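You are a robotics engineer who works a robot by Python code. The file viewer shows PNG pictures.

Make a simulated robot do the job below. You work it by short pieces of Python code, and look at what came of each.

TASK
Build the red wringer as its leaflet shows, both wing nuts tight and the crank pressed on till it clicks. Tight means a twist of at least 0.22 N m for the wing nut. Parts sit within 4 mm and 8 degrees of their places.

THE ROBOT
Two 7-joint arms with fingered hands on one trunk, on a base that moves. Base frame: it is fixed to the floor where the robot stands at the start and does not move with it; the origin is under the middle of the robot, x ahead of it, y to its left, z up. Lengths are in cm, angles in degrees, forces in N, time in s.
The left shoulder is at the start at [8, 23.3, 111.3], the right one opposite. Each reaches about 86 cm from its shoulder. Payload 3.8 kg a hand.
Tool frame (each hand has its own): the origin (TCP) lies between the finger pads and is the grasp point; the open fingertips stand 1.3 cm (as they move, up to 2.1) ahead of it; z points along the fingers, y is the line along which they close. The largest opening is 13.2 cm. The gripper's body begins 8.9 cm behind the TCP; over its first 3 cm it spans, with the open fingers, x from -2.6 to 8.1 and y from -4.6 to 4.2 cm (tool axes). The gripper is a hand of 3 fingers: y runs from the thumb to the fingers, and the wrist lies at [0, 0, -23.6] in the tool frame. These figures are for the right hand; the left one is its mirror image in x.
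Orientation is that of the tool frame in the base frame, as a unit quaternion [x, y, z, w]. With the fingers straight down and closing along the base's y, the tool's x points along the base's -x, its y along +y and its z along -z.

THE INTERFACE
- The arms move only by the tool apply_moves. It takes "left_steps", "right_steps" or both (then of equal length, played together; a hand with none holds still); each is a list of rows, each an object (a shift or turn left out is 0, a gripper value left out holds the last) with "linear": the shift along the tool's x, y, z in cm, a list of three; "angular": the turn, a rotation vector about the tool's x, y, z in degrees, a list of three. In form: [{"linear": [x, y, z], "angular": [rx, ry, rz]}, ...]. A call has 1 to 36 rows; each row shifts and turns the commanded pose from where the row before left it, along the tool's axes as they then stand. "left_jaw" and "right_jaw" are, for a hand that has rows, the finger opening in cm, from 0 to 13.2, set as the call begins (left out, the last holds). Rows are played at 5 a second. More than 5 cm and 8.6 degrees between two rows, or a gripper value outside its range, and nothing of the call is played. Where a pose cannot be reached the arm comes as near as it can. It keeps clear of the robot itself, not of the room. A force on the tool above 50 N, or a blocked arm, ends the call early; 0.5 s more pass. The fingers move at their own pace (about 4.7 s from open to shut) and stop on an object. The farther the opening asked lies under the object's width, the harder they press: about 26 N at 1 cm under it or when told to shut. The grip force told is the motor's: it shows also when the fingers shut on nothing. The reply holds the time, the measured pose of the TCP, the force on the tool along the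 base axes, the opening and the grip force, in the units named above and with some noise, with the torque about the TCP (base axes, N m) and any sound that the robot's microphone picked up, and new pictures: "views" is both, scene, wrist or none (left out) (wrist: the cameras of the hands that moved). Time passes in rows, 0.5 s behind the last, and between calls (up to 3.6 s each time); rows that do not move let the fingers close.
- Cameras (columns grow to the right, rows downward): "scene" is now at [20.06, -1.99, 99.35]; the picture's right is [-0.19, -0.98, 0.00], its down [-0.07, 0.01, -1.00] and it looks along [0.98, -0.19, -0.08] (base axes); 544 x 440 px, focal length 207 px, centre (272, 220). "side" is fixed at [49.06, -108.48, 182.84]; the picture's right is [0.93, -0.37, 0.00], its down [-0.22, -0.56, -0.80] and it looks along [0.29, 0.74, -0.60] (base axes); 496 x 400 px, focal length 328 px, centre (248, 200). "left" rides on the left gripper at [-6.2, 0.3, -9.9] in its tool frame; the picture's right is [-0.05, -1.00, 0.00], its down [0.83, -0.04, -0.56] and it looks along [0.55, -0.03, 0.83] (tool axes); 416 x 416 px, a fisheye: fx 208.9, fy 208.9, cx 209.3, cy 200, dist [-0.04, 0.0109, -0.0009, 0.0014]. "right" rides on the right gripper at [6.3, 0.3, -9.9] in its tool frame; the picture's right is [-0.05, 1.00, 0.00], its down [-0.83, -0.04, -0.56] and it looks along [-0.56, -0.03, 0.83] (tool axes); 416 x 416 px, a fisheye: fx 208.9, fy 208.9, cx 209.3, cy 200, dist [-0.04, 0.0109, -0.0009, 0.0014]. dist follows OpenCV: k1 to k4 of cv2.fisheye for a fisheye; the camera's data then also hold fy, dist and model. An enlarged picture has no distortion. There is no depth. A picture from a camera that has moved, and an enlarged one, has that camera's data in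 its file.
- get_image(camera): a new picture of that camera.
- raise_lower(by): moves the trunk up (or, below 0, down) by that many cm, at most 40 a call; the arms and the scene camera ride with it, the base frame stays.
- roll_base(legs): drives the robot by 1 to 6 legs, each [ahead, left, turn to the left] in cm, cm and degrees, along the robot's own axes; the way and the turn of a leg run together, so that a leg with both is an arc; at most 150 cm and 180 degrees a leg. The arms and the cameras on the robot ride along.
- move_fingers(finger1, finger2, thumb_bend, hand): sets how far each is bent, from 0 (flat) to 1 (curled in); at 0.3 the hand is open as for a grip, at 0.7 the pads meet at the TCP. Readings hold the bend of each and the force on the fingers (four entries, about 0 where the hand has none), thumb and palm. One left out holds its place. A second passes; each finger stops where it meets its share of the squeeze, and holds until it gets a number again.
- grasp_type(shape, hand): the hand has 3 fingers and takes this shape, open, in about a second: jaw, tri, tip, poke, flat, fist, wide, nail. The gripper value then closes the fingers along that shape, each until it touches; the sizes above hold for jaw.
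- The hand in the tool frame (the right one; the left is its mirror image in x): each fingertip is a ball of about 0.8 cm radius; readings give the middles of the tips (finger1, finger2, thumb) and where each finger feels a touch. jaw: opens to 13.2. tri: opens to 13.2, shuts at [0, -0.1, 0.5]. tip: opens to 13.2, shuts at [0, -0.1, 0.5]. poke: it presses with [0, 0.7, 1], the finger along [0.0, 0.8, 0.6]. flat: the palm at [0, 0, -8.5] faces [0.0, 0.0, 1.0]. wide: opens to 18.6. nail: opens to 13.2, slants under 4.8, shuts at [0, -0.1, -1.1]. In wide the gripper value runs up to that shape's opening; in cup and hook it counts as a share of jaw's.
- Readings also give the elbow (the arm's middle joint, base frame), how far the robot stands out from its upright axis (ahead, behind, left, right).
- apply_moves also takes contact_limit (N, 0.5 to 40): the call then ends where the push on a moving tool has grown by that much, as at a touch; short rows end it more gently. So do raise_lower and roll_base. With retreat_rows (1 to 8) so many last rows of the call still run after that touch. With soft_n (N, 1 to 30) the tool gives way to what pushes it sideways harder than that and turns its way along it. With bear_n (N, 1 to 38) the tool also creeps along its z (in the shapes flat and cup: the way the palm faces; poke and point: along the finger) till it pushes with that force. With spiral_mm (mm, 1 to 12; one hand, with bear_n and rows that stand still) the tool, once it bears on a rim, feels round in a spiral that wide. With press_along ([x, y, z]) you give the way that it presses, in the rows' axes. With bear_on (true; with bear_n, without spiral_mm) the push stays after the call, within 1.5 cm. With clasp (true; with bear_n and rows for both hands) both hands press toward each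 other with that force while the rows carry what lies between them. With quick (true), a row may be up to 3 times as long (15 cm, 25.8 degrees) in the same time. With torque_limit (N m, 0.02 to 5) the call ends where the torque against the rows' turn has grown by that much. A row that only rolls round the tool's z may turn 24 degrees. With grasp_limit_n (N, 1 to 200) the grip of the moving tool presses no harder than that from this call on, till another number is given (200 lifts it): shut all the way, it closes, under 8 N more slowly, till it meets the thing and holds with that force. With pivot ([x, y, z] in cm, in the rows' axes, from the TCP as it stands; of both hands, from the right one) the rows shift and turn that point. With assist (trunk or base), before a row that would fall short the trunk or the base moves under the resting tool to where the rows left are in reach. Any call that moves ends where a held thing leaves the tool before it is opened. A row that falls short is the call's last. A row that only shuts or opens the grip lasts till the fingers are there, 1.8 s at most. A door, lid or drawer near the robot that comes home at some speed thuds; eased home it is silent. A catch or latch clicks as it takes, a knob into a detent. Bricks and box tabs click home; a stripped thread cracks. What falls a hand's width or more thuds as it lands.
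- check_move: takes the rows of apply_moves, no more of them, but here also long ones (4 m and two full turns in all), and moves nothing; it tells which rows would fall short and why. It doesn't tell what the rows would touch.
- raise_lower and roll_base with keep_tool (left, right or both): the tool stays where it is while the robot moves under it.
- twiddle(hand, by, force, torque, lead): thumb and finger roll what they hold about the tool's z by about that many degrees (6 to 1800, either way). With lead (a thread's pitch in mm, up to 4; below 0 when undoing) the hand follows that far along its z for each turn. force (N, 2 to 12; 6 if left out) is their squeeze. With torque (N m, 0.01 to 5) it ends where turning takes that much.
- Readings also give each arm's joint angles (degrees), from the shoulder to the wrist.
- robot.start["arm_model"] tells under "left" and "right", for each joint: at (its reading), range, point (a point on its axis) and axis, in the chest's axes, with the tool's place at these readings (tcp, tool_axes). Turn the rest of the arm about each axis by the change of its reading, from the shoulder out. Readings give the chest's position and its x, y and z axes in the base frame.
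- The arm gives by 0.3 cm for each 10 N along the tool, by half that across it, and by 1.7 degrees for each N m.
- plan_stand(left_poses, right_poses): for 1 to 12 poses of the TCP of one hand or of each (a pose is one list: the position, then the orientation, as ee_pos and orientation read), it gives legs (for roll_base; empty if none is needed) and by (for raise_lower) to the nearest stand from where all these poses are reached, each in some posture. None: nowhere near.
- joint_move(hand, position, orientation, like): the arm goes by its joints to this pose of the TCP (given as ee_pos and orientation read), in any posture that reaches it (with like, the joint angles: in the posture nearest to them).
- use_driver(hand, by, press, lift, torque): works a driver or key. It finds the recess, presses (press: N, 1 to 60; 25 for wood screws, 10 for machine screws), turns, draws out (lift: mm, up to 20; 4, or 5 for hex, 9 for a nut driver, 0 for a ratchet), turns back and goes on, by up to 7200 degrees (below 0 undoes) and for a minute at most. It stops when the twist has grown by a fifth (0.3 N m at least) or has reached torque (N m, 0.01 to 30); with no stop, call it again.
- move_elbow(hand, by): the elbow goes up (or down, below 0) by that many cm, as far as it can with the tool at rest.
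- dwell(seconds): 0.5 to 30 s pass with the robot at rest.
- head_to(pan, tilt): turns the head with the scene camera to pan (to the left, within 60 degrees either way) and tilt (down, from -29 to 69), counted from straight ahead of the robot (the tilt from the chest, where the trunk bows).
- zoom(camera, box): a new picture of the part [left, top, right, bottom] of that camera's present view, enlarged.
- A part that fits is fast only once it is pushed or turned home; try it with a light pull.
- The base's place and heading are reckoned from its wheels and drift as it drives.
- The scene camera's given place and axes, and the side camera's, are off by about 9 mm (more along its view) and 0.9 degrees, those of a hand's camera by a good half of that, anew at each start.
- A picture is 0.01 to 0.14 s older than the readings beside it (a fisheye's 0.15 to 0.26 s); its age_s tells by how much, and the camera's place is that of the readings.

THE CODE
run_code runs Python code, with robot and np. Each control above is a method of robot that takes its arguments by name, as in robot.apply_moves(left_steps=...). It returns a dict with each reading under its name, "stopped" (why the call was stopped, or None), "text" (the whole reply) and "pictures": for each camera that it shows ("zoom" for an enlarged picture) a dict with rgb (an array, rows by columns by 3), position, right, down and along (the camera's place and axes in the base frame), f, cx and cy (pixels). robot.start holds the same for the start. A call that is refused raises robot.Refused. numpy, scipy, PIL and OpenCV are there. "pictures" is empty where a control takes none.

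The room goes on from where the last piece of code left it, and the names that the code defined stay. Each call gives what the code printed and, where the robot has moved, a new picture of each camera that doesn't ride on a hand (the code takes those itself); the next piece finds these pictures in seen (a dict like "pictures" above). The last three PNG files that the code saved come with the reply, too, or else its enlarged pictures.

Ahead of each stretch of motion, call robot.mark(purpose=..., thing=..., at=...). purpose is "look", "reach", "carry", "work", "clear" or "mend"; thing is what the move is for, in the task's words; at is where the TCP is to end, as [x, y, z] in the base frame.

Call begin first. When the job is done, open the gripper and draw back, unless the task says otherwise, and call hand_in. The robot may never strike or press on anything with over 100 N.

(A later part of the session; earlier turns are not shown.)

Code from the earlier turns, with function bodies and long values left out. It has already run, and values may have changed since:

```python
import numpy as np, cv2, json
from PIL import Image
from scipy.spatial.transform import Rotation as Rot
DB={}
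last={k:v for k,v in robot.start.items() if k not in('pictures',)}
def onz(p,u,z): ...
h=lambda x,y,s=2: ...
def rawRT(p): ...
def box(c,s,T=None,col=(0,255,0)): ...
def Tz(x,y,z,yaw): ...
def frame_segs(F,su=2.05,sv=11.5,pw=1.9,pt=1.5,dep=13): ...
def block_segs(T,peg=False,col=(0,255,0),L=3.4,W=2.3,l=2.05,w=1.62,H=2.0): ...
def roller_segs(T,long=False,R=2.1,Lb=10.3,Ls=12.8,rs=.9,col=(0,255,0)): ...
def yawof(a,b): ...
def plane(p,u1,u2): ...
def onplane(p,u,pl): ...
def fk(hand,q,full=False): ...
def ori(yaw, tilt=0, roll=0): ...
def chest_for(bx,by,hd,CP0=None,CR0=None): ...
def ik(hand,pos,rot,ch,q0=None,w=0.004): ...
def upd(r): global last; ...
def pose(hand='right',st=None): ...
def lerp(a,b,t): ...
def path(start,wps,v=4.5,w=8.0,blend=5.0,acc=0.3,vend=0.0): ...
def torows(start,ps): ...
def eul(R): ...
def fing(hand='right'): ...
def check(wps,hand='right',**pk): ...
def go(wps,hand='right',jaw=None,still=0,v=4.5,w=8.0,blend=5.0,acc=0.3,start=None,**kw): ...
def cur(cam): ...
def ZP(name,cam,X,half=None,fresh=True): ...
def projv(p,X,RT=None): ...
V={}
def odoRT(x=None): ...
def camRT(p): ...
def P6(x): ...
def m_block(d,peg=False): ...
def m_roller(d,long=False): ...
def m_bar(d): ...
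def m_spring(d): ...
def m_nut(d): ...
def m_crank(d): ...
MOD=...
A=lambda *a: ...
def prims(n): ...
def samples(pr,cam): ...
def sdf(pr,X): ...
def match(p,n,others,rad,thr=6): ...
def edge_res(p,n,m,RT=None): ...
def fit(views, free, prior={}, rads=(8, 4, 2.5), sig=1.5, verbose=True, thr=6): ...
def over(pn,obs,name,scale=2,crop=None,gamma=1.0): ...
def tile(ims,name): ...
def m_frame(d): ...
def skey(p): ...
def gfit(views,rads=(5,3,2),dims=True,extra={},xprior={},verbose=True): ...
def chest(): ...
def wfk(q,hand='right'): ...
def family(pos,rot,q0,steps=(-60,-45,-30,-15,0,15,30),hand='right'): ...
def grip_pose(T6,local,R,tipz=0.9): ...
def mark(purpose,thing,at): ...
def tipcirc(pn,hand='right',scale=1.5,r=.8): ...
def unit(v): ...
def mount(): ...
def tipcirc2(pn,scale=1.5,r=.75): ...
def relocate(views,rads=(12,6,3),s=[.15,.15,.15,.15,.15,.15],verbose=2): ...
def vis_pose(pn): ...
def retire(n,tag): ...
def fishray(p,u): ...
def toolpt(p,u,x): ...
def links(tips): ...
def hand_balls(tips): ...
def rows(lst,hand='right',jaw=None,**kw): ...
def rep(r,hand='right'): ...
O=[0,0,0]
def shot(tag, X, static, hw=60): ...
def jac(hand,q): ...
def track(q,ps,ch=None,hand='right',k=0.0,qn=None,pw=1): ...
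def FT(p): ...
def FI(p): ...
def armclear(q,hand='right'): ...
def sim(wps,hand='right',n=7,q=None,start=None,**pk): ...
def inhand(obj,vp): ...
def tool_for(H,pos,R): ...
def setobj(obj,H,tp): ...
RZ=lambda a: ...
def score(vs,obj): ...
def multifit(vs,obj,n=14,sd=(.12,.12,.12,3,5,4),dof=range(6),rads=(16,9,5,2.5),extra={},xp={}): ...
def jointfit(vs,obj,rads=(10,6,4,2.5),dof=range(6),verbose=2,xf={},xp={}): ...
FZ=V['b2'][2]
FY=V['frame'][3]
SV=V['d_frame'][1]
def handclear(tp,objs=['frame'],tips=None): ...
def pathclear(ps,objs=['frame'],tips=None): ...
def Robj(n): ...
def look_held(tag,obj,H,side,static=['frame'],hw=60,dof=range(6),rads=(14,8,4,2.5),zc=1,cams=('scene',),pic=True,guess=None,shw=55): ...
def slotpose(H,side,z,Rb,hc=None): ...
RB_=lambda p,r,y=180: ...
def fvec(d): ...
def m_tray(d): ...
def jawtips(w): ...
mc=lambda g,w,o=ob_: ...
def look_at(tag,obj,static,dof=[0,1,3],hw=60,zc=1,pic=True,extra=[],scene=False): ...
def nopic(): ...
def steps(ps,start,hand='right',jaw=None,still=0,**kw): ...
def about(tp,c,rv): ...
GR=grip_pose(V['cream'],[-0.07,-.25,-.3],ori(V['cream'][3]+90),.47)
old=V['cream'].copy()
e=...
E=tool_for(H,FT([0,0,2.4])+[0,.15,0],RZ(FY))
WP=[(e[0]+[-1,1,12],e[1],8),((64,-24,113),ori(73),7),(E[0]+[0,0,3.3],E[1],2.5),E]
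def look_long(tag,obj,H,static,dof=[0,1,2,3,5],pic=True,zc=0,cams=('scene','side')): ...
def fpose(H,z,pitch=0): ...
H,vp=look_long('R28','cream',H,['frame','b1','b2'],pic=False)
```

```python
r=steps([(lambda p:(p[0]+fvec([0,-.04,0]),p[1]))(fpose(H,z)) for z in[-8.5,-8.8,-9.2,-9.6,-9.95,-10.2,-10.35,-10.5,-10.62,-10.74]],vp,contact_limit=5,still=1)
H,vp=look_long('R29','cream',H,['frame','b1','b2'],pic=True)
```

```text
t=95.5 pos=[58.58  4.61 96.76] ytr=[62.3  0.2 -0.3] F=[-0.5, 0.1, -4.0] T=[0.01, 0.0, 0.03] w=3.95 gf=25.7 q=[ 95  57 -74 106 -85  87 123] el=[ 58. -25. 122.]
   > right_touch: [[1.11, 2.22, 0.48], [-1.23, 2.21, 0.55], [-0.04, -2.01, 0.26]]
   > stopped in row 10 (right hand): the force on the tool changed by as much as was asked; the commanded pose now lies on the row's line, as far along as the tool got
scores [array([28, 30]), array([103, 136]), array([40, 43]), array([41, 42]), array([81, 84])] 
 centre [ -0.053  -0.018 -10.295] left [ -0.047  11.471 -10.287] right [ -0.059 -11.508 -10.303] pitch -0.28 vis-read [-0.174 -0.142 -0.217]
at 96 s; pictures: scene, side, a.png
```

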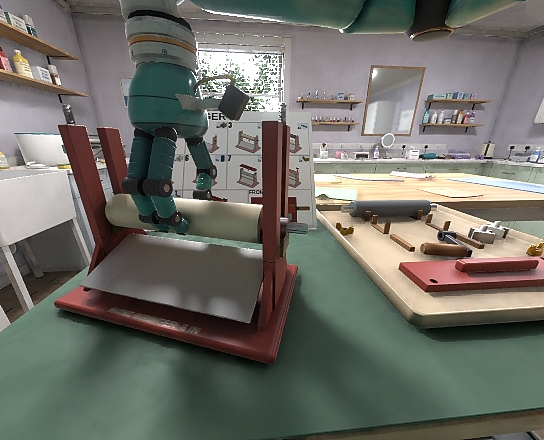

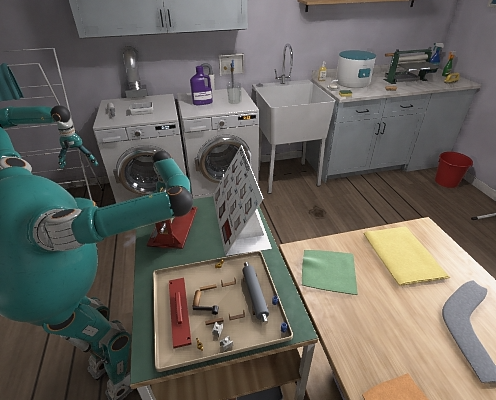

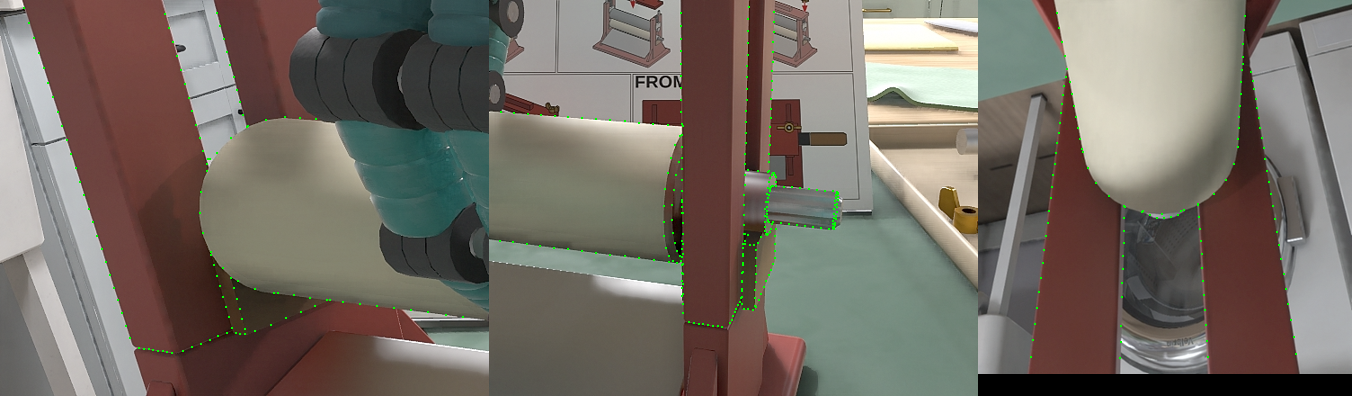

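```python
retire('grey','0')
ZP('S30','side',V['grey'][:3],50);ZP('C30','scene',V['grey'][:3],70); fit({'S30':['grey'],'C30':['grey','-crank','-w1']},{'grey':[0,1,3]})
GR=grip_pose(V['grey'],[-0.07,0,-.3],ori(V['grey'][3]+90),.47); PGR=(GR[0]+[-.1,-.15,4.5],GR[1])
WP=[(vp[0]+[0,0,16],vp[1],4),((66,-18,112.5),ori(70),8),((76,-41,101),ori(82),5),PGR]
pathclear(path(vp,WP,v=2,w=4),['frame','leaf','grey','cream'],jawtips(5.3)); q=sim(WP,start=vp,n=2)
mark('clear','cream roller',WP[0][0])
r=rows([O],jaw=5.4)
mark('reach','grey roller',GR[0])
r=go(WP,start=vp,still=1,acc=.22,v=4.4)
ZP('C31L','scene',FT([0,10,-10]));ZP('C31R','scene',FT([0,-11,-10]),70); fit({k:['cream','-frame','-b1','-b2'] for k in('C31L','C31R')},{'cream':[1,2,5]}); print(FI(V['cream'][:3]))
vp=look_at('R31','grey',['n1','crank','s1'],hw=90,zc=0,extra=[V['n1'][:3],V['crank'][:3],V['s1'][:3]],pic=False)
GR=grip_pose(V['grey'],[-0.07,0,-.33],ori(V['grey'][3]+90),.47); nopic(); print(vp[0]-GR[0])
```

```text
edges 438 median px 0.13
  grey [ 76.943 -42.398  89.004  -8.006   0.      0.   ] +- [0.01 0.01 0.05]
{'f1': (0.47, 'cream'), 'f2': (0.46, 'cream'), 'th': (0.56, 'cream'), 'body': (7.24, 'cream'), 'cam': (0.77, 'frame'), 'back': (4.8, 'cream')}
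9 [ 96  92 -64 102 -71 103  81] el [ 50. -42. 128.] err 0.0 clear 9.0
18 [ 71  97 -77  68 -71  77  20] el [ 48. -46. 123.] err 0.0 clear 9.0
t=96.7 pos=[58.59  4.61 96.74] ytr=[62.3  0.4 -0.2] F=[-0.1, -0.4, 0.3] T=[0.05, 0.01, 0.01] w=5.29 gf=0.1 q=[ 95  57 -74 106 -85  87 123] el=[ 58. -25. 122.]
   > left_mean force: [-0.18, -0.08, -0.09]
   > right_mean force: [0.15, -0.15, -0.96]
t=101.4 pos=[ 76.96 -42.37  93.51] ytr=[82.   0.4 -0.1] F=[0.8, 0.1, -0.1] T=[-0.02, 0.02, 0.0] w=5.32 gf=0.1 q=[ 72  97 -77  68 -71  77  20] el=[ 48. -46. 123.]
edges 172 median px 0.23
  cream [ 58.562   4.697  96.379 -27.507  -0.28    0.007] +- [0.01 0.   0.03]
[ -0.056  -0.013 -10.313]
grey [ 76.882 -42.564  89.004  -7.922   0.      0.   ] moved [-0.061 -0.166  0.     0.084  0.     0.   ] score [60 73] vis-read [-0.23  -0.028 -0.185] [-0.052  0.029  0.13 ]
[-0.082  0.156  4.181]
at 101 s; pictures: scene, side, a.png
```

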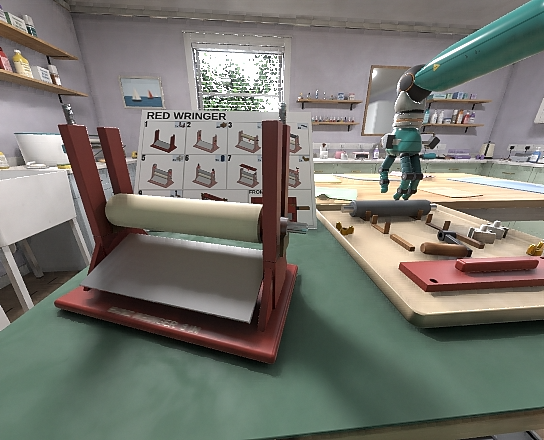

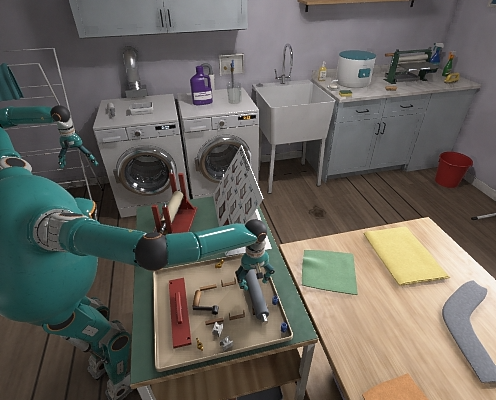

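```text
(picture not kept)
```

```python
V['grey'][:2]=[76.92,-42.40]
GR=grip_pose(V['grey'],[-0.07,0,-.3],ori(V['grey'][3]+90),.47)
r=go([GR],start=vp,v=1.4,acc=.35)
old=V['grey'].copy(); ZP('S30','side',V['grey'][:3],50);ZP('C30','scene',V['grey'][:3],70); vs={'S30':['grey'],'C30':['grey','-crank','-w1']}; fit(vs,{'grey':[0,1,3]}); sc=score(vs,'grey'); print(sc)
if np.abs(V['grey']-old)[:2].max()<.25 and sc[0]>.6*sc[1]:
    r=rows([O,O,O],jaw=0); fing()
    H=inhand('grey',GR)
    mark('carry','grey roller',fpose(H,-5.9)[0])
    E=tool_for(H,FT([0.08,0,2.3])+[0,.15,0],RZ(FY-.3))
    WP=[(GR[0]+[0,0,6],GR[1],2.5),(GR[0]+[-3,1,16],GR[1],6),((66,-25,113),ori(73),7),(E[0]+[0,0,3.4],E[1],2.5),E]
    r=go(WP,start=GR,v=3.8,acc=.15,still=2); fing()
    H,vp=look_long('R32','grey',H,['frame','cream'],pic=False)
```

```text
t=102.9 pos=[ 76.99 -42.36  89.27] ytr=[82.1 -0.1  0.2] F=[-0.4, -0.3, -0.2] T=[0.0, 0.03, 0.0] w=5.32 gf=0.0 q=[ 68  94 -78  67 -71  72  20] el=[ 48. -45. 121.]
edges 344 median px 0.13
  grey [ 76.933 -42.4    89.004  -7.966   0.      0.   ] +- [0.01 0.01 0.08]
(np.float64(312.0275396829634), 362)
t=104.2 pos=[ 76.98 -42.37  89.24] ytr=[82.1 -0.1  0.2] F=[-0.4, 0.4, 0.2] T=[0.0, 0.01, 0.0] w=3.85 gf=26.3 q=[ 68  94 -78  67 -71  71  20] el=[ 48. -45. 121.]
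   > left_mean force: [-0.18, -0.14, -0.01]
   > right_mean force: [-0.32, 0.1, 0.04]
   > right_touch: [[1.17, 2.25, 0.51], [-1.17, 2.18, 0.56], [-0.01, -2.2, 0.42]]
   tips [[1.18, 2.71, 0.44], [-1.22, 2.73, 0.48], [0.07, -2.74, 0.32]] bend [0.58, 0.58, 0.58] ff [12.3, 12.0, 0.0, 0.1, 24.1, 0.0]
t=109.5 pos=[ 58.64   4.95 109.25] ytr=[62.7 -0.2 -0.1] F=[0.4, -0.5, -6.1] T=[-0.01, 0.02, -0.01] w=3.85 gf=26.2 q=[106  58 -67 100 -74 100 120] el=[ 57. -24. 127.]
   > left_mean force: [0.01, -0.23, 0.09]
   > right_mean force: [0.51, -0.02, -5.83]
   > right_touch: [[1.27, 2.15, 0.51], [-1.26, 2.17, 0.46], [-0.03, -2.23, 0.48]]
   tips [[1.18, 2.71, 0.44], [-1.22, 2.73, 0.48], [0.01, -2.68, 0.46]] bend [0.58, 0.58, 0.58] ff [12.1, 12.1, 0.0, 0.0, 24.0, 0.0]
scores [array([34, 40]), array([ 91, 116]), array([38, 44]), array([21, 41]), array([77, 85])] 
 centre [-0.063  0.036  2.24 ] left [-0.092 11.526  2.233] right [ -0.034 -11.454   2.247] pitch -0.14 vis-read [-0.092 -0.119 -0.163]
at 110 s; pictures: scene, side, a.png
```

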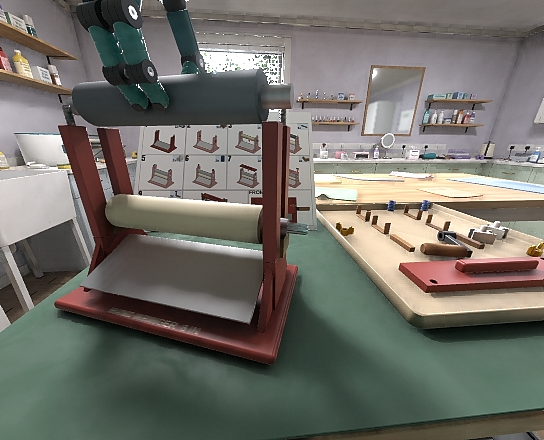

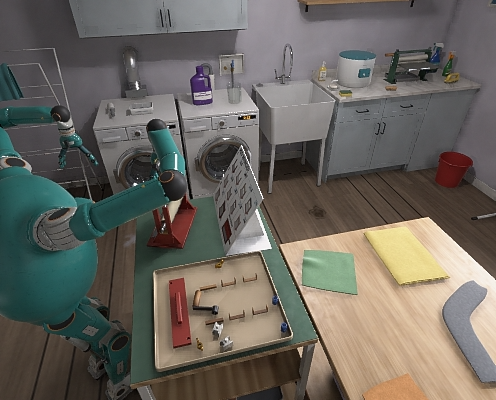

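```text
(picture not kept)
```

```python
zs=[2.0,1.6,1.1,.6,.2,-.2,-.6]+list(np.linspace(-1.1,-5.0,9))+[-5.35,-5.6,-5.75,-5.9,-6.02,-6.14,-6.26]
r=steps([(lambda p:(p[0]+fvec([-.03,-.08,0]),p[1]))(fpose(H,z)) for z in zs],vp,contact_limit=4.5,still=1)
H,vp=look_long('R33','grey',H,['frame','cream'],pic=False)
```

```text
t=114.7 pos=[ 58.58   4.86 101.2 ] ytr=[62.7 -0.3 -0.1] F=[0.0, -0.7, -4.3] T=[0.0, 0.03, 0.0] w=3.87 gf=25.9 q=[ 98  57 -70 104 -81  92 122] el=[ 58. -25. 123.]
   > right_touch: [[1.18, 2.2, 0.53], [-1.23, 2.14, 0.55], [0.03, -2.21, 0.34]]
   > stopped in row 24 (right hand): the force on the tool changed by as much as was asked; the commanded pose now lies on the row's line, as far along as the tool got
scores [array([26, 28]), array([74, 79]), array([40, 44]), array([39, 41]), array([79, 85])] 
 centre [-0.018 -0.074 -5.936] left [-0.046 11.416 -5.931] right [  0.01  -11.563  -5.94 ] pitch -0.06 vis-read [-0.09  -0.195 -0.287]
at 115 s; pictures: scene, side, a.png
```

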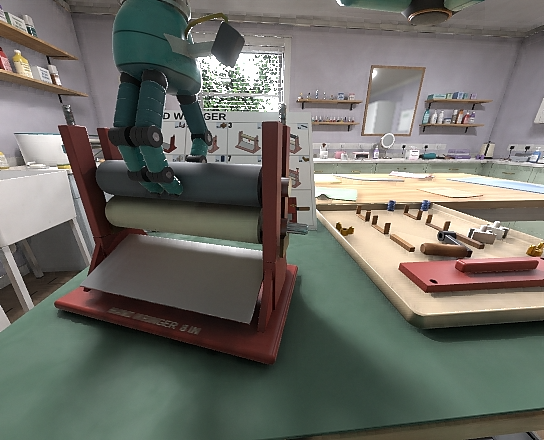

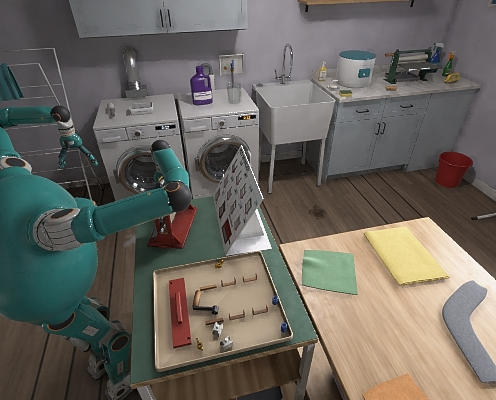

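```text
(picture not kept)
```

```python
Rt,tt=P6(V['tray']); TL=lambda X:(X-tt)@Rt
print([TL(onz(DB['SB'],h(*u),FZ+.8)) for u in[(700,503),(880,467),(645,163),(810,130)]],TL(V['cream@0'][:3]),TL(V['grey@0'][:3]),TL(onz(DB['S3'],h(571,310),FZ+2.5)))
V['junk']=V['tray'].copy(); V['d_junk']=A(0)
MOD['junk']=(lambda d:[('box',[-23.1,y,.4],[5.3,.9,.8],0,0) for y in(-12.0,-25.1)]+[('box',[x,y,1.25],[5.3,1.3,2.5],0,0) for y in(-12.0,-25.1) for x in(-15.1,-7.15)],'d_junk')
for n,o in(('w1','w2'),('w2','w1')):
    for dy in(0,180):
        g=grip_pose(V[n],[0,0,1.7],ori(V[n][3]+dy,0,0),.47); print(n,dy,{k:v for k,v in handclear(g,['tray','junk',o,'n2','crank'],jawtips(3.0)).items() if k in('f1','f2','th')})
```

```text
[array([-25.553, -25.347,   0.8  ]), array([-19.642, -25.483,   0.8  ]), array([-25.597, -11.407,   0.8  ]), array([-19.629, -11.413,   0.8  ])] [-15.121 -18.539   2.573] [ -7.158 -18.578   2.567] [ -4.69 -25.32   2.5 ]
w1 0 {'f1': (0.89, 'tray'), 'f2': (0.78, 'junk'), 'th': (0.99, 'tray')}
w1 180 {'f1': (0.89, 'tray'), 'f2': (0.44, 'w2'), 'th': (0.99, 'tray')}
w2 0 {'f1': (0.07, 'w1'), 'f2': (0.6, 'w1'), 'th': (0.04, 'tray')}
w2 180 {'f1': (0.24, 'tray'), 'f2': (-0.35, 'tray'), 'th': (0.23, 'w1')}
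at 115 s; pictures: none, as the robot has not moved
```

```python
MOD['junk']=(lambda d:[('box',[-22.6,y,.4],[6,.9,.8],0,0) for y in(-11.4,-25.4)]+[('box',[x,y,1.25],[5.3,1.3,2.5],0,0) for y in(-11.6,-25.4) for x in(-15.1,-7.15)],'d_junk')
e=(vp[0]+fvec([0,.07,.02]),vp[1]); r=steps([e],vp)
GW=grip_pose(V['w1'],[0,0.03,1.6],ori(V['w1'][3]),.47); PGW=(GW[0]+[-.05,-.1,3.6],GW[1])
WP=[(e[0]+[0,0,12],e[1],3.5),((62,-18,112.5),ori(60),8),((60.8,-49,100),ori(52),5),PGW]
pathclear(path(e,WP,v=2,w=4),['frame','leaf','grey','cream'],jawtips(5.3)); q=sim(WP,start=e,n=2)
mark('clear','grey roller',WP[0][0])
r=rows([O],jaw=5.3)
ps=path(e,WP,v=4.4,acc=.22); r=steps(ps[:4],e)
mark('reach','white bearing block',GW[0])
r=steps(ps[4:],ps[3],jaw=3.1,still=1)
ZP('C34L','scene',FT([0,10,-7]));ZP('C34R','scene',FT([0,-11,-7]),70); fit({k:['grey','-frame','-cream'] for k in('C34L','C34R')},{'grey':[1,2,5]}); print(FI(V['grey'][:3]))
vp=look_at('R34','w1',['w2','crank','n2'],extra=[V['n2'][:3],V['crank'][:3]],pic=False); nopic()
```

```text
t=115.2 pos=[ 58.65   4.85 101.13] ytr=[62.7 -0.3 -0.1] F=[-0.7, -1.3, -5.4] T=[-0.03, -0.02, 0.03] w=3.87 gf=26.1 q=[ 98  57 -70 104 -81  92 122] el=[ 58. -25. 123.]
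   > right_touch: [[1.25, 2.27, 0.55], [-1.18, 2.2, 0.49], [-0.03, -2.25, 0.4]]
{'f1': (0.52, 'grey'), 'f2': (0.52, 'grey'), 'th': (0.51, 'grey'), 'body': (7.26, 'grey'), 'cam': (3.71, 'frame'), 'back': (4.8, 'cream')}
9 [ 91 106 -62 114 -68  98  90] el [ 44. -47. 128.] err 0.0 clear 9.0
18 [ 75 126 -99  99 -67  59  45] el [ 34. -51. 130.] err 0.0 clear 9.0
t=116.4 pos=[ 58.66   4.86 101.11] ytr=[62.7 -0.3 -0.1] F=[-0.2, 0.2, -0.2] T=[0.03, 0.01, -0.01] w=5.17 gf=0.1 q=[ 98  57 -70 104 -81  92 122] el=[ 58. -25. 123.]
   > left_mean force: [0.0, -0.04, 0.09]
   > right_mean force: [-0.06, 0.08, -1.11]
t=117.7 pos=[ 58.58   4.82 110.69] ytr=[62.7 -0.3 -0.1] F=[-0.4, 0.2, 0.6] T=[0.01, 0.02, 0.03] w=5.18 gf=0.1 q=[106  58 -66  98 -73 102 120] el=[ 57. -24. 128.]
t=121.6 pos=[ 60.67 -50.62  92.09] ytr=[51.7  0.3  0.1] F=[0.3, -0.1, 0.1] T=[0.02, 0.01, 0.01] w=3.04 gf=0.0 q=[  80  126 -103   99  -68   61   46] el=[ 34. -51. 129.]
edges 125 median px 0.58
  grey [ 58.567   4.703 100.768 -27.337  -0.056   0.007] +- [0.01 0.01 0.04]
[-0.054 -0.005 -5.924]
w1 [ 60.657 -50.66   86.438  51.54    0.      0.   ] moved [-0.    -0.004  0.    -0.122  0.     0.   ] score [148 186] vis-read [-0.041  0.012 -0.126] [-0.127  0.119 -0.129]
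at 122 s; pictures: scene, side, a.png
```

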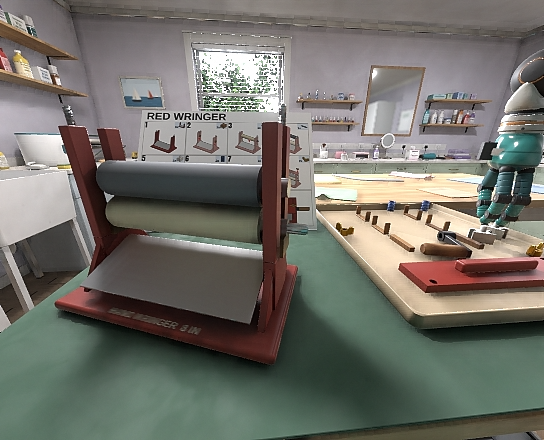

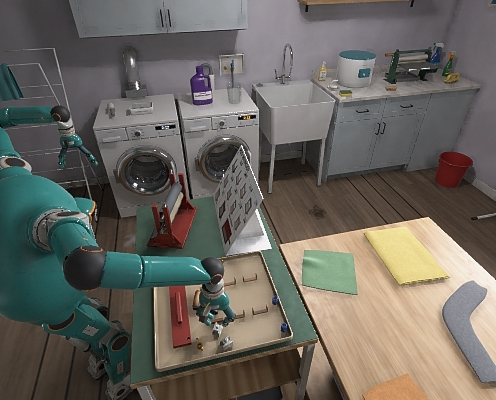

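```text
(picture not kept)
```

```python
def pick_block(n,tag,static,extra,dv=0.03,hh=1.65,jaw=None):
    global vp,H
    GW=grip_pose(V[n],[0,dv,hh],ori(V[n][3],0,1.5),.47)
    r=go([(GW[0]+[0,0,1.8],GW[1],.8),GW],start=vp,v=1.1,acc=.35,still=1,jaw=jaw)
    old=V[n].copy(); vp=look_at(tag,n,static,extra=extra,pic=False); nopic(); sc=score({tag:[n]},n)
    R,t=P6(V[n]); tp=(vp[0]+vp[1].apply(last['right_fingertips'])-t)@R; print(tp.ravel())
    if np.abs(V[n]-old)[:2].max()>.2 or sc[0]<.55*sc[1] or abs(tp[2,0])>.3 or abs(tp[:,2].mean()-hh)>.25: print('NOT OK'); return False
    r=rows([O,O,O,O],jaw=0,grasp_limit_n=8); fing()
    retire(n,'0'); vp=look_at(tag+'g',n,static,dof=range(6),extra=extra,pic=False); H=inhand(n,vp); return min(np.array(last['right_finger forces'])[[0,1,4]])>1
if pick_block('w1','R35',['w2','crank','n2'],[V['n2'][:3],V['crank'][:3]]):
    E=slotpose(H,1,0.55,RB_(0,0)); E=(E[0]+[.08,.15,0],E[1])
    WP=[(vp[0]+[0,0,8],vp[1],4),((64,-28,112),ori(82),10),(E[0]+[0,0,4.2],E[1],2),E]
    pathclear(path(vp,WP,v=2,w=4),['frame','leaf','grey','w2']); q=sim(WP,start=vp,n=2)
    mark('carry','white bearing block',E[0]-[0,0,5.4])
    r=go(WP,start=vp,v=4.4,acc=.2,still=2)
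    H,vp=look_held('R36','w1',H,1,static=['frame','grey'])
```

```text
t=123.1 pos=[ 60.81 -50.64  88.83] ytr=[51.6 -0.2  1.5] F=[-0.3, 0.0, -1.1] T=[0.01, 0.03, 0.02] w=3.04 gf=0.1 q=[  78  122 -106   96  -66   56   45] el=[ 36. -51. 129.]
w1 [ 60.655 -50.657  86.438  51.604   0.      0.   ] moved [-0.002  0.004  0.     0.064  0.     0.   ] score [150 181] vis-read [-0.132  0.025 -0.183] [-0.045 -0.022 -0.142]
[-1.122  2.319  1.786  1.218  2.347  1.789 -0.006 -2.372  1.743]
t=124.7 pos=[ 60.8  -50.64  88.83] ytr=[51.6 -0.2  1.5] F=[0.6, 0.1, 0.6] T=[0.02, -0.01, -0.01] w=1.86 gf=8.2 q=[  78  122 -106   96  -66   56   45] el=[ 36. -51. 129.]
   > left_mean force: [-0.13, -0.03, -0.07]
   > right_mean force: [0.12, 0.04, 0.03]
   > right_touch: [[1.12, 1.14, 0.54], [-1.17, 1.01, 0.54], [-0.05, -1.19, 0.41]]
   tips [[1.22, 1.73, 0.54], [-1.17, 1.7, 0.5], [-0.01, -1.96, 0.33]] bend [0.64, 0.64, 0.64] ff [3.5, 3.6, 0.1, 0.0, 7.3, 0.1]
w1 [ 60.747 -50.726  86.47   52.041  -0.102   0.16 ] moved [ 0.093 -0.069  0.032  0.437 -0.102  0.16 ] score [137 166] vis-read [-0.127  0.015 -0.232] [-0.078 -0.038 -0.162]
{'f1': (1.64, 'frame'), 'f2': (0.73, 'frame'), 'th': (1.72, 'frame'), 'body': (8.19, 'w2'), 'cam': (8.71, 'w2'), 'back': (4.8, 'frame')}
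10 [ 98  97 -64 107 -69 103  56] el [ 48. -44. 128.] err 0.0 clear 9.0
20 [109  37 -68  67 -82 103  18] el [ 56. -13. 126.] err 0.0 clear 9.0
t=129.8 pos=[ 63.86  14.9  109.62] ytr=[152.2   0.1   1.2] F=[0.3, -0.4, -0.4] T=[0.02, 0.0, -0.03] w=1.86 gf=7.5 q=[113  39 -76  66 -75  99  17] el=[ 56. -13. 128.]
   > left_mean force: [0.0, -0.19, -0.4]
   > right_mean force: [0.04, 0.46, 0.22]
   > right_touch: [[1.08, 1.13, 0.4], [-1.27, 1.13, 0.5], [0.0, -1.16, 0.42]]
scores [array([120, 145]), array([40, 80])] in frame [-0.14  11.312  0.534] ang 0.22 [-0.217 -0.253] 
 vis-read [-0.23  -0.238 -0.239] dH [-0.007 -0.018  0.027] [0.224 0.108 0.099]
at 130 s; pictures: scene, side, a.png
```

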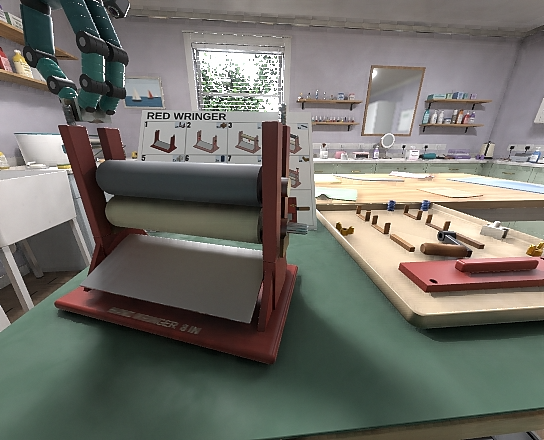

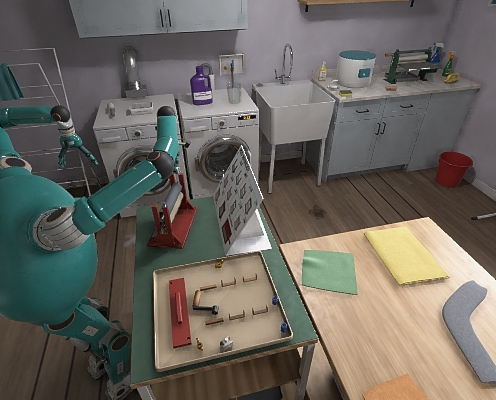

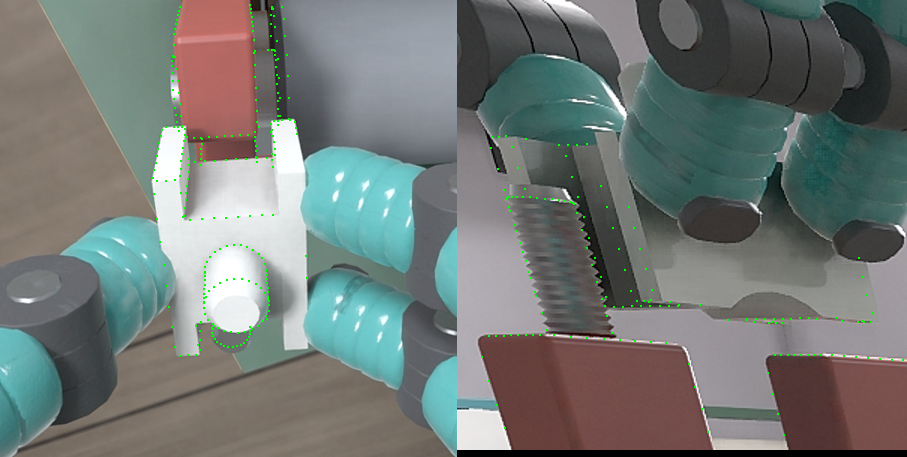

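```python
def insert_block(n,tag,side,zend):
    global vp,H
    r=steps([slotpose(H,side,z,RB_(0,0)) for z in(.38,.22)],vp,still=2)
    H,vp=look_held(tag,n,H,side,static=['frame','grey'],pic=False,shw=55 if side>0 else 65); nopic()
    d=FI(V[n][:3])-[0,side*SV,0]
    if np.abs(d[:2]).max()>.15: print('NOT OK'); return
    zs=[.18,0,-.25,-.6]+list(np.arange(-1.05,zend+.3,-.47))+[zend+.18,zend]
    r=steps([slotpose(H,side,z,RB_(0,0)) for z in zs],vp,still=1,contact_limit=3.5)
    H,vp=look_held(tag+'d',n,H,side,static=['frame','grey'],shw=55 if side>0 else 65)
print(handclear(slotpose(H,1,-4.8,RB_(0,0)),['frame','grey']))
insert_block('w1','R37',1,-4.8)
```

```text
{'f1': (0.06, 'grey'), 'f2': (0.04, 'grey'), 'th': (0.78, 'frame'), 'body': (4.2, 'frame'), 'cam': (6.26, 'frame'), 'back': (4.8, 'frame')}
t=130.7 pos=[ 64.07  14.97 109.23] ytr=[152.2   0.1   1.2] F=[-1.2, -0.1, 0.4] T=[0.0, 0.0, -0.02] w=1.86 gf=7.8 q=[113  38 -76  66 -75  99  16] el=[ 56. -13. 128.]
   > left_mean force: [-0.1, -0.13, -0.23]
   > right_mean force: [-0.53, -0.19, -0.09]
   > right_touch: [[1.09, 1.16, 0.47], [-1.18, 1.12, 0.54], [0.05, -1.19, 0.44]]
scores [array([140, 167]), array([36, 83])] in frame [-0.013 11.709  0.249] ang 0.3 [-0.328  0.086] 
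 vis-read [-0.138 -0.003 -0.134] dH [ 0.002  0.    -0.   ] [ 0.008 -0.032 -0.035]
NOT OK
at 131 s; pictures: scene, side, a.png
```

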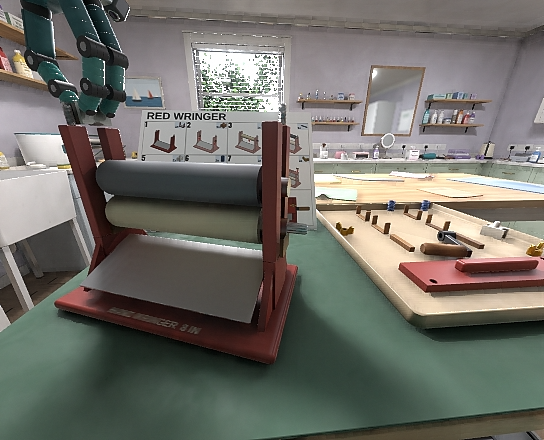

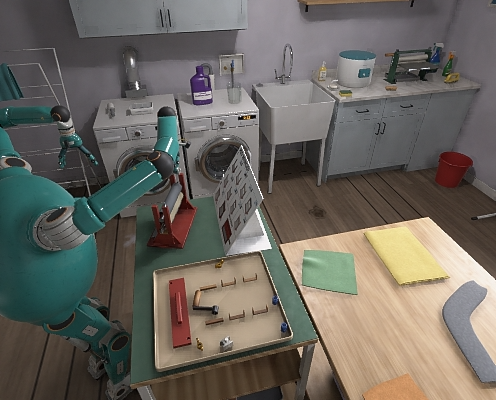

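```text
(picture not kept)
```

```python
tile([over('R37',['w1','frame','grey'],None,2,(100,0,320,220),gamma=1.2),over('R37scene',['w1','frame'],None,1.6,(130,130,430,405),gamma=.7),over('R36',['frame'],None,2,(100,0,320,220),gamma=1.2)],'a.png')
```

```text
at 131 s; pictures: a.png
```

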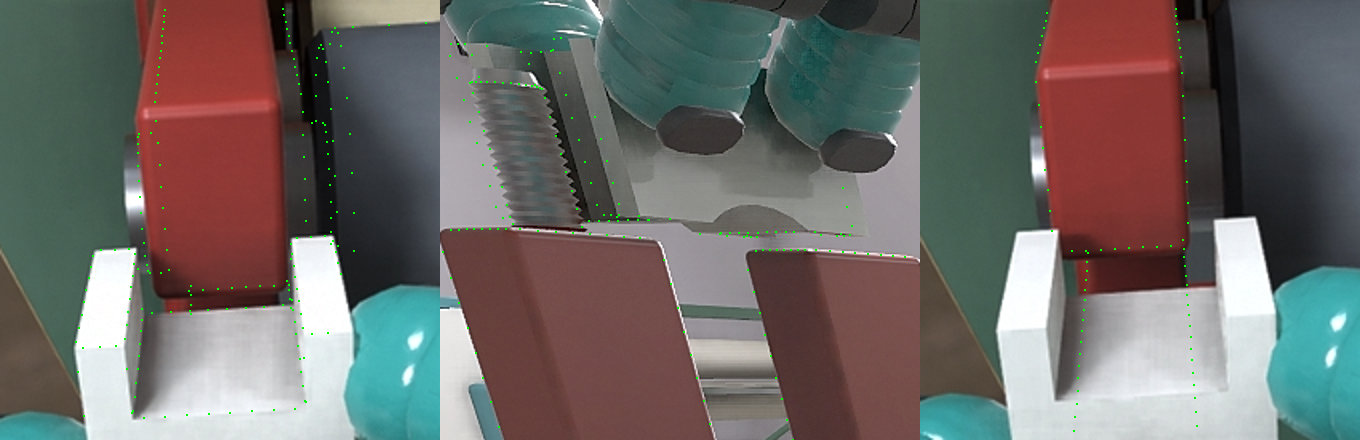

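```python
def init_nuis(pn,tp):
    p=DB[pn]; R,t=rawRT(p); Rm,tm=mount(); Rc=tp[1].as_matrix()@Rm; tc=tp[0]+tp[1].apply(tm)
    V[skey(p)]=np.concatenate([np.degrees(Rot.from_matrix(R.T@Rc).as_rotvec()),R.T@(tc-t)])-V['cam_right']
def sc_all(vs): return sum(score({k:v},o)[0] for k,v in vs.items() for o in v if o[0]!='-')
BIAS=A(-.13,-.17,-.17)
def reloc_hand(vs,guess=None):
    pn=list(vs)[0]; k=skey(DB[pn]); g=pose(); g=(g[0]+BIAS,g[1]); cands=[g]+([guess] if guess else [])
    cands+=[(cands[-1][0]+cands[-1][1].apply(d),cands[-1][1]) for d in([0,.15,0],[0,-.15,0],[.15,0,.1],[-.15,0,-.1])]; best=(-1,None)
    for c in cands:
        init_nuis(pn,c)
        try: fit(vs,{k:range(6)},{k:(V[k].copy(),.15)},(10,6,3),verbose=0)
        except Exception: continue
        s=sc_all(vs)
        if s>best[0]: best=(s,V[k].copy())
    V[k]=best[1]; return best[0]
def look_held(tag,obj,H,side,static=['frame'],hw=60,dof=range(6),rads=(14,8,4,2.5),zc=1,cams=('scene',),pic=True,guess=None,shw=55):
    setobj(obj,H,guess or pose()); X=V[obj][:3]+[0,0,zc]
    ZP(tag,'right',X,hw); ZP(tag+'w','right',FT([0,side*SV,-5]),110,False); ZP(tag+'o','right',FT([0,-side*SV,-5]),50,False)
    hv={tag+k:static+['-'+obj] for k in('','w','o')}
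    s0=reloc_hand(hv,guess); setobj(obj,H,vis_pose(tag))
    vs={tag:[obj]+['-'+o for o in static]}
    fit(vs,{obj:dof},{obj:(V[obj].copy(),[.2,.2,.2,3,3,3])},rads,verbose=0)
    for c in cams: ZP(tag+c,c,X,shw if c=='scene' else None); vs[tag+c]=vs[tag]
    jointfit({**hv,**{k:[obj]+static for k in vs}},obj,(6,4,2.5),dof,verbose=0)
    vp=vis_pose(tag); H2=inhand(obj,vp)
    print('scores',round(s0),np.round(score({tag:static+[obj]},static[0])),[np.round(score({k:vs[k]},obj)).astype(int) for k in vs],'in frame',FI(V[obj][:3]),'ang',round((V[obj][3]-V['frame'][3]+90)%180-90,2),V[obj][4:],'\n vis-read',vp[0]-pose()[0],'dH',H2[0]-H[0],np.degrees((H2[1]*H[1].inv()).as_rotvec()))
    if pic: tile([over(k,[obj]+static,None,1,gamma=.8) if k==tag else over(k,[obj]+static,None,1.38,(DB[k]['rgb'].shape[1]//2-150,DB[k]['rgb'].shape[0]//2-150,DB[k]['rgb'].shape[1]//2+150,DB[k]['rgb'].shape[0]//2+150),gamma=.7) for k in vs],'a.png')
    else: nopic()
    return H2,vp
H,vp=look_held('R37','w1',H,1,static=['frame','grey'],guess=slotpose(H,1,.22,RB_(0,0)))
```

```text
scores 553 [51. 93.] [array([127, 155]), array([47, 71])] in frame [ 0.042 11.504  0.261] ang 0.47 [-0.424  0.08 ] 
 vis-read [-0.194 -0.202 -0.141] dH [ 0.016  0.014 -0.019] [-0.293  0.01  -0.312]
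at 131 s; pictures: a.png
```

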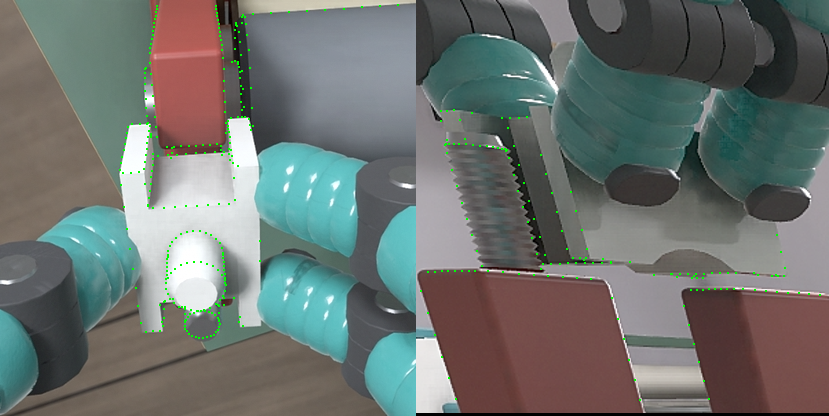

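```python
def slide_block(n,tag,side,zend):
    global vp,H
    zs=[.18,0,-.25,-.6]+list(np.arange(-1.05,zend+.3,-.47))+[zend+.18,zend]; z0=pose()[0][2]; zb=FI(V[n][:3])[2]
    r=steps([slotpose(H,side,z,RB_(0,0)) for z in zs],vp,still=1,contact_limit=3.5)
    H,vp=look_held(tag,n,H,side,static=['frame','grey'],shw=55 if side>0 else 65,guess=slotpose(H,side,zb+pose()[0][2]-z0,RB_(0,0)))
slide_block('w1','R38',1,-4.7)
```

```text
t=133.9 pos=[ 63.97  14.99 104.16] ytr=[151.8  -0.6   1.7] F=[-1.4, -0.8, 0.3] T=[0.01, 0.05, 0.02] w=1.85 gf=8.4 q=[109  38 -78  70 -78  95  19] el=[ 57. -13. 126.]
   > right_touch: [[1.06, 1.04, 0.46], [-1.23, 1.08, 0.44], [0.06, -1.22, 0.44]]
scores 359 [ 84. 103.] [array([48, 62]), array([11, 20])] in frame [ 0.023 11.417 -4.684] ang 0.32 [0.076 0.493] 
 vis-read [-0.127 -0.288  0.023] dH [-0.048 -0.001  0.038] [-0.06  -0.199 -0.424]
at 134 s; pictures: scene, side, a.png
```

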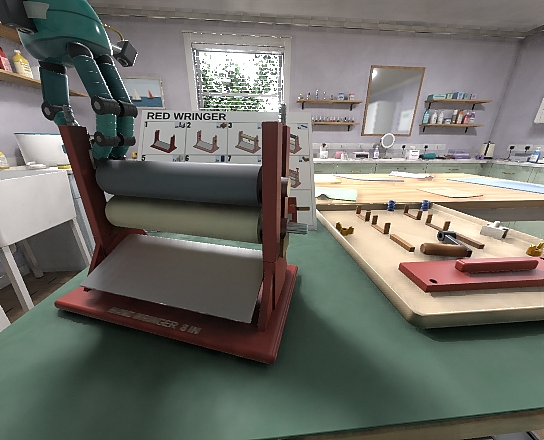

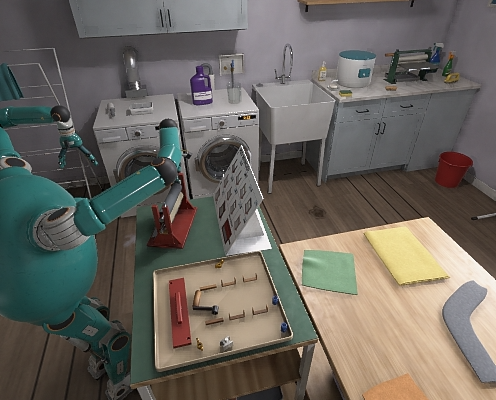

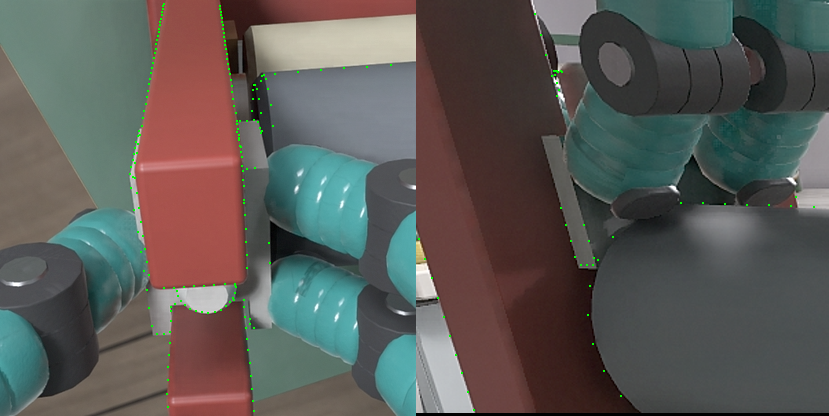

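```python
GW=grip_pose(V['w2'],[0,0.12,1.72],ori(V['w2'][3],0,1.5),.47); PGW=(GW[0]+[-.05,-.15,3.5],GW[1]); e=vp
WP=[(e[0]+[0,0,9],e[1],3),((64,-28,112),ori(55),10),(PGW[0]+[0,0,5],PGW[1],3),PGW]
pathclear(path(e,WP,v=2,w=4),['frame','leaf','grey','w2'],jawtips(2.9))
mark('clear','white bearing block',WP[0][0])
r=rows([O],jaw=2.95)
ZP('C39','scene',V['w1'][:3]+[0,0,1]); ZP('R39','right',V['w1'][:3]+[0,0,1],60); V['w1'][2]-=.6; init_nuis('R39',e)
multifit({'R39':['w1','-frame','-grey'],'C39':['w1','-frame','-grey']},'w1',n=6,sd=(.03,.03,.15,1,1,1),dof=[0,1,2],rads=(8,4,2.5)); print(FI(V['w1'][:3]))
mark('reach','second white bearing block',GW[0])
r=go(WP,start=e,v=4.4,acc=.22,still=1)
ZP('C40','scene',V['w1'][:3]+[0,0,1]); fit({'C40':['w1','-frame','-grey']},{'w1':[2]}); print(FI(V['w1'][:3]))
vp=look_at('R40','w2',['crank','n2','s2','s1'],extra=[V['n2'][:3],V['crank'][:3],V['s2'][:3]],pic=True)
tile([Image.open('a.png'),over('C40',['w1','frame','grey'],None,1.4,(120,70,420,370))],'a.png')
```

```text
{'f1': (0.82, 'grey'), 'f2': (0.76, 'grey'), 'th': (1.03, 'frame'), 'body': (4.92, 'frame'), 'cam': (6.93, 'frame'), 'back': (4.8, 'frame')}
t=134.9 pos=[ 63.99  15.   104.18] ytr=[151.8  -0.6   1.7] F=[-0.4, 0.7, 0.8] T=[0.0, 0.04, 0.0] w=2.85 gf=0.1 q=[109  38 -78  70 -78  95  19] el=[ 56. -13. 126.]
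   > left_mean force: [-0.11, -0.15, 0.12]
   > right_mean force: [0.02, 0.21, 0.17]
score 62 of 98 [ 63.92   14.794 101.484 152.844   0.076   0.493]
[ 0.039 11.418 -5.208]
t=140.5 pos=[ 61.9  -55.91  92.1 ] ytr=[11.1  0.5  1.9] F=[0.0, -0.5, -0.2] T=[0.0, 0.0, -0.01] w=2.92 gf=0.0 q=[  92  124 -115   85  -64   65   74] el=[ 35. -52. 127.]
edges 96 median px 0.37
  w1 [ 63.92   14.794 101.435 152.844   0.076   0.493] +- [0.]
[ 0.039 11.418 -5.257]
w2 [ 61.733 -56.029  86.438  11.182   0.      0.   ] moved [-0.018  0.016  0.     0.     0.     0.   ] score [146 187] vis-read [-0.069  0.001  0.339] [-0.085 -0.155 -0.095]
at 140 s; pictures: scene, side, a.png
```

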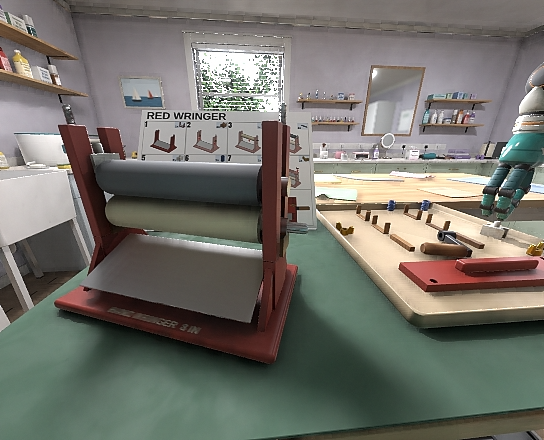

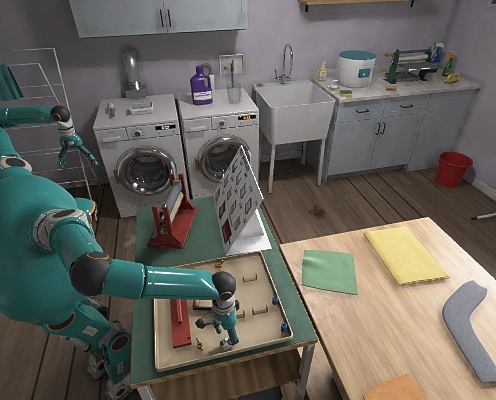

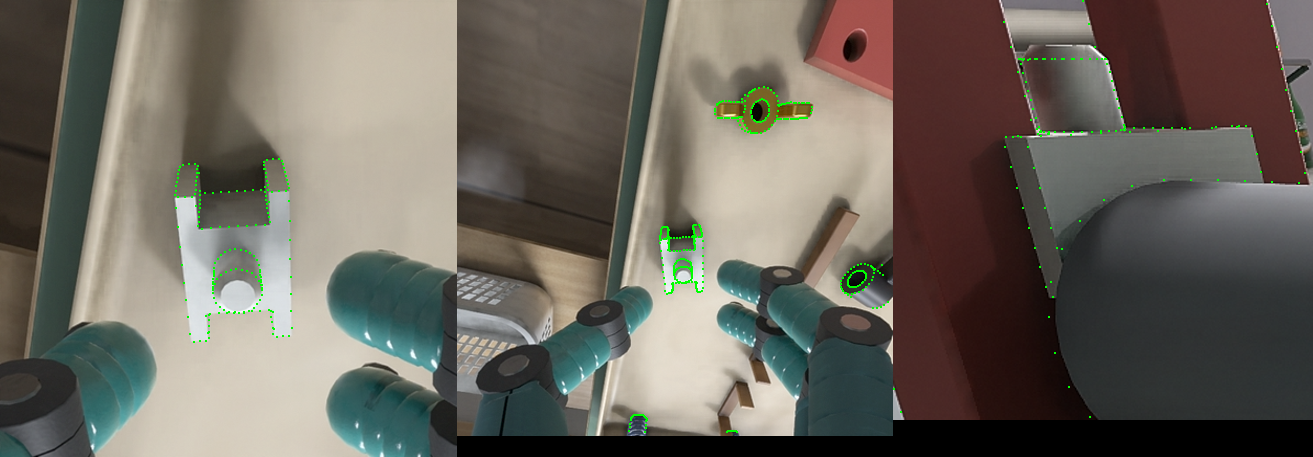

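```python
vp=(vp[0]-[0,0,.47],vp[1])
if pick_block('w2','R41',['crank','n2','s2','s1'],[V['n2'][:3],V['crank'][:3],V['s2'][:3]],dv=.14,hh=1.78):
    E=slotpose(H,-1,0.5,RB_(0,0)); E=(E[0]+[.12,.22,0],E[1])
    WP=[(vp[0]+[0,0,8],vp[1],4),((58,-30,111),ori(80),10),(E[0]+[0,0,4.4],E[1],2),E]
    pathclear(path(vp,WP,v=2,w=4),['frame','leaf','grey','n2']); q=sim(WP,start=vp,n=2)
    mark('carry','second white bearing block',E[0]-[0,0,5.0])
    r=go(WP,start=vp,v=4.4,acc=.2,still=2)
    H,vp=look_held('R42','w2',H,-1,static=['frame','grey'],shw=65)
```

```text
t=141.8 pos=[ 61.6  -55.76  88.67] ytr=[11.1  0.4  1.3] F=[0.8, 0.0, 0.2] T=[0.0, 0.0, 0.01] w=2.92 gf=0.1 q=[  90  122 -120   85  -62   58   74] el=[ 36. -52. 127.]
   > right_touch: [-, -, [0.28, -3.35, 0.6]]
w2 [ 61.724 -56.024  86.438  11.175   0.      0.   ] moved [-0.009  0.005  0.    -0.008  0.     0.   ] score [141 180] vis-read [0.016 0.038 0.095] [-0.027 -0.077  0.02 ]
[-1.252  2.671  1.847  1.149  2.649  1.789 -0.028 -2.134  1.909]
t=143.3 pos=[ 61.59 -55.78  88.67] ytr=[11.1  0.4  1.3] F=[0.1, -0.2, -0.4] T=[-0.02, -0.01, 0.04] w=2.01 gf=7.7 q=[  90  122 -120   85  -62   58   74] el=[ 36. -51. 127.]
   > left_mean force: [-0.03, 0.02, -0.02]
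   > right_mean force: [0.12, 0.02, 0.33]
   > right_touch: [[1.17, 1.04, 0.45], [-1.08, 1.1, 0.52], [-0.03, -1.19, 0.38]]
   tips [[1.21, 1.68, 0.48], [-1.14, 1.68, 0.51], [-0.03, -1.88, 0.38]] bend [0.64, 0.65, 0.64] ff [3.4, 3.4, 0.0, 0.0, 6.8, 0.0]
w2 [ 61.718 -55.844  86.432  11.026  -0.359  -0.264] moved [-0.006  0.18  -0.006 -0.149 -0.359 -0.264] score [132 165] vis-read [ 0.041  0.055 -0.064] [-0.067 -0.078 -0.015]
{'f1': (0.64, 'frame'), 'f2': (1.61, 'frame'), 'th': (1.71, 'frame'), 'body': (9.0, 'frame'), 'cam': (9.0, 'frame'), 'back': (4.8, 'frame')}
11 [105 119 -77 121 -66  98  59] el [ 38. -51. 128.] err 0.0 clear 9.0
22 [109  78 -71 122 -65  95  33] el [ 54. -35. 130.] err 0.0 clear 9.0
t=148.6 pos=[ 53.55  -5.47 109.44] ytr=[152.8   0.    1.4] F=[0.2, 0.4, 0.1] T=[-0.02, -0.02, 0.02] w=2.0 gf=7.9 q=[111  78 -73 121 -64  94  32] el=[ 53. -35. 130.]
   > left_mean force: [0.03, -0.27, 0.01]
   > right_mean force: [0.04, 0.58, -0.42]
   > right_touch: [[1.23, 1.18, 0.47], [-1.06, 1.08, 0.53], [0.04, -1.22, 0.41]]
scores 479 [ 58. 108.] [array([119, 147]), array([ 50, 122])] in frame [  0.097 -11.531   0.564] ang -0.25 [-0.371 -0.283] 
 vis-read [-0.164 -0.281  0.01 ] dH [-0.005 -0.018  0.019] [0.321 0.163 0.345]
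at 149 s; pictures: scene, side, a.png
```

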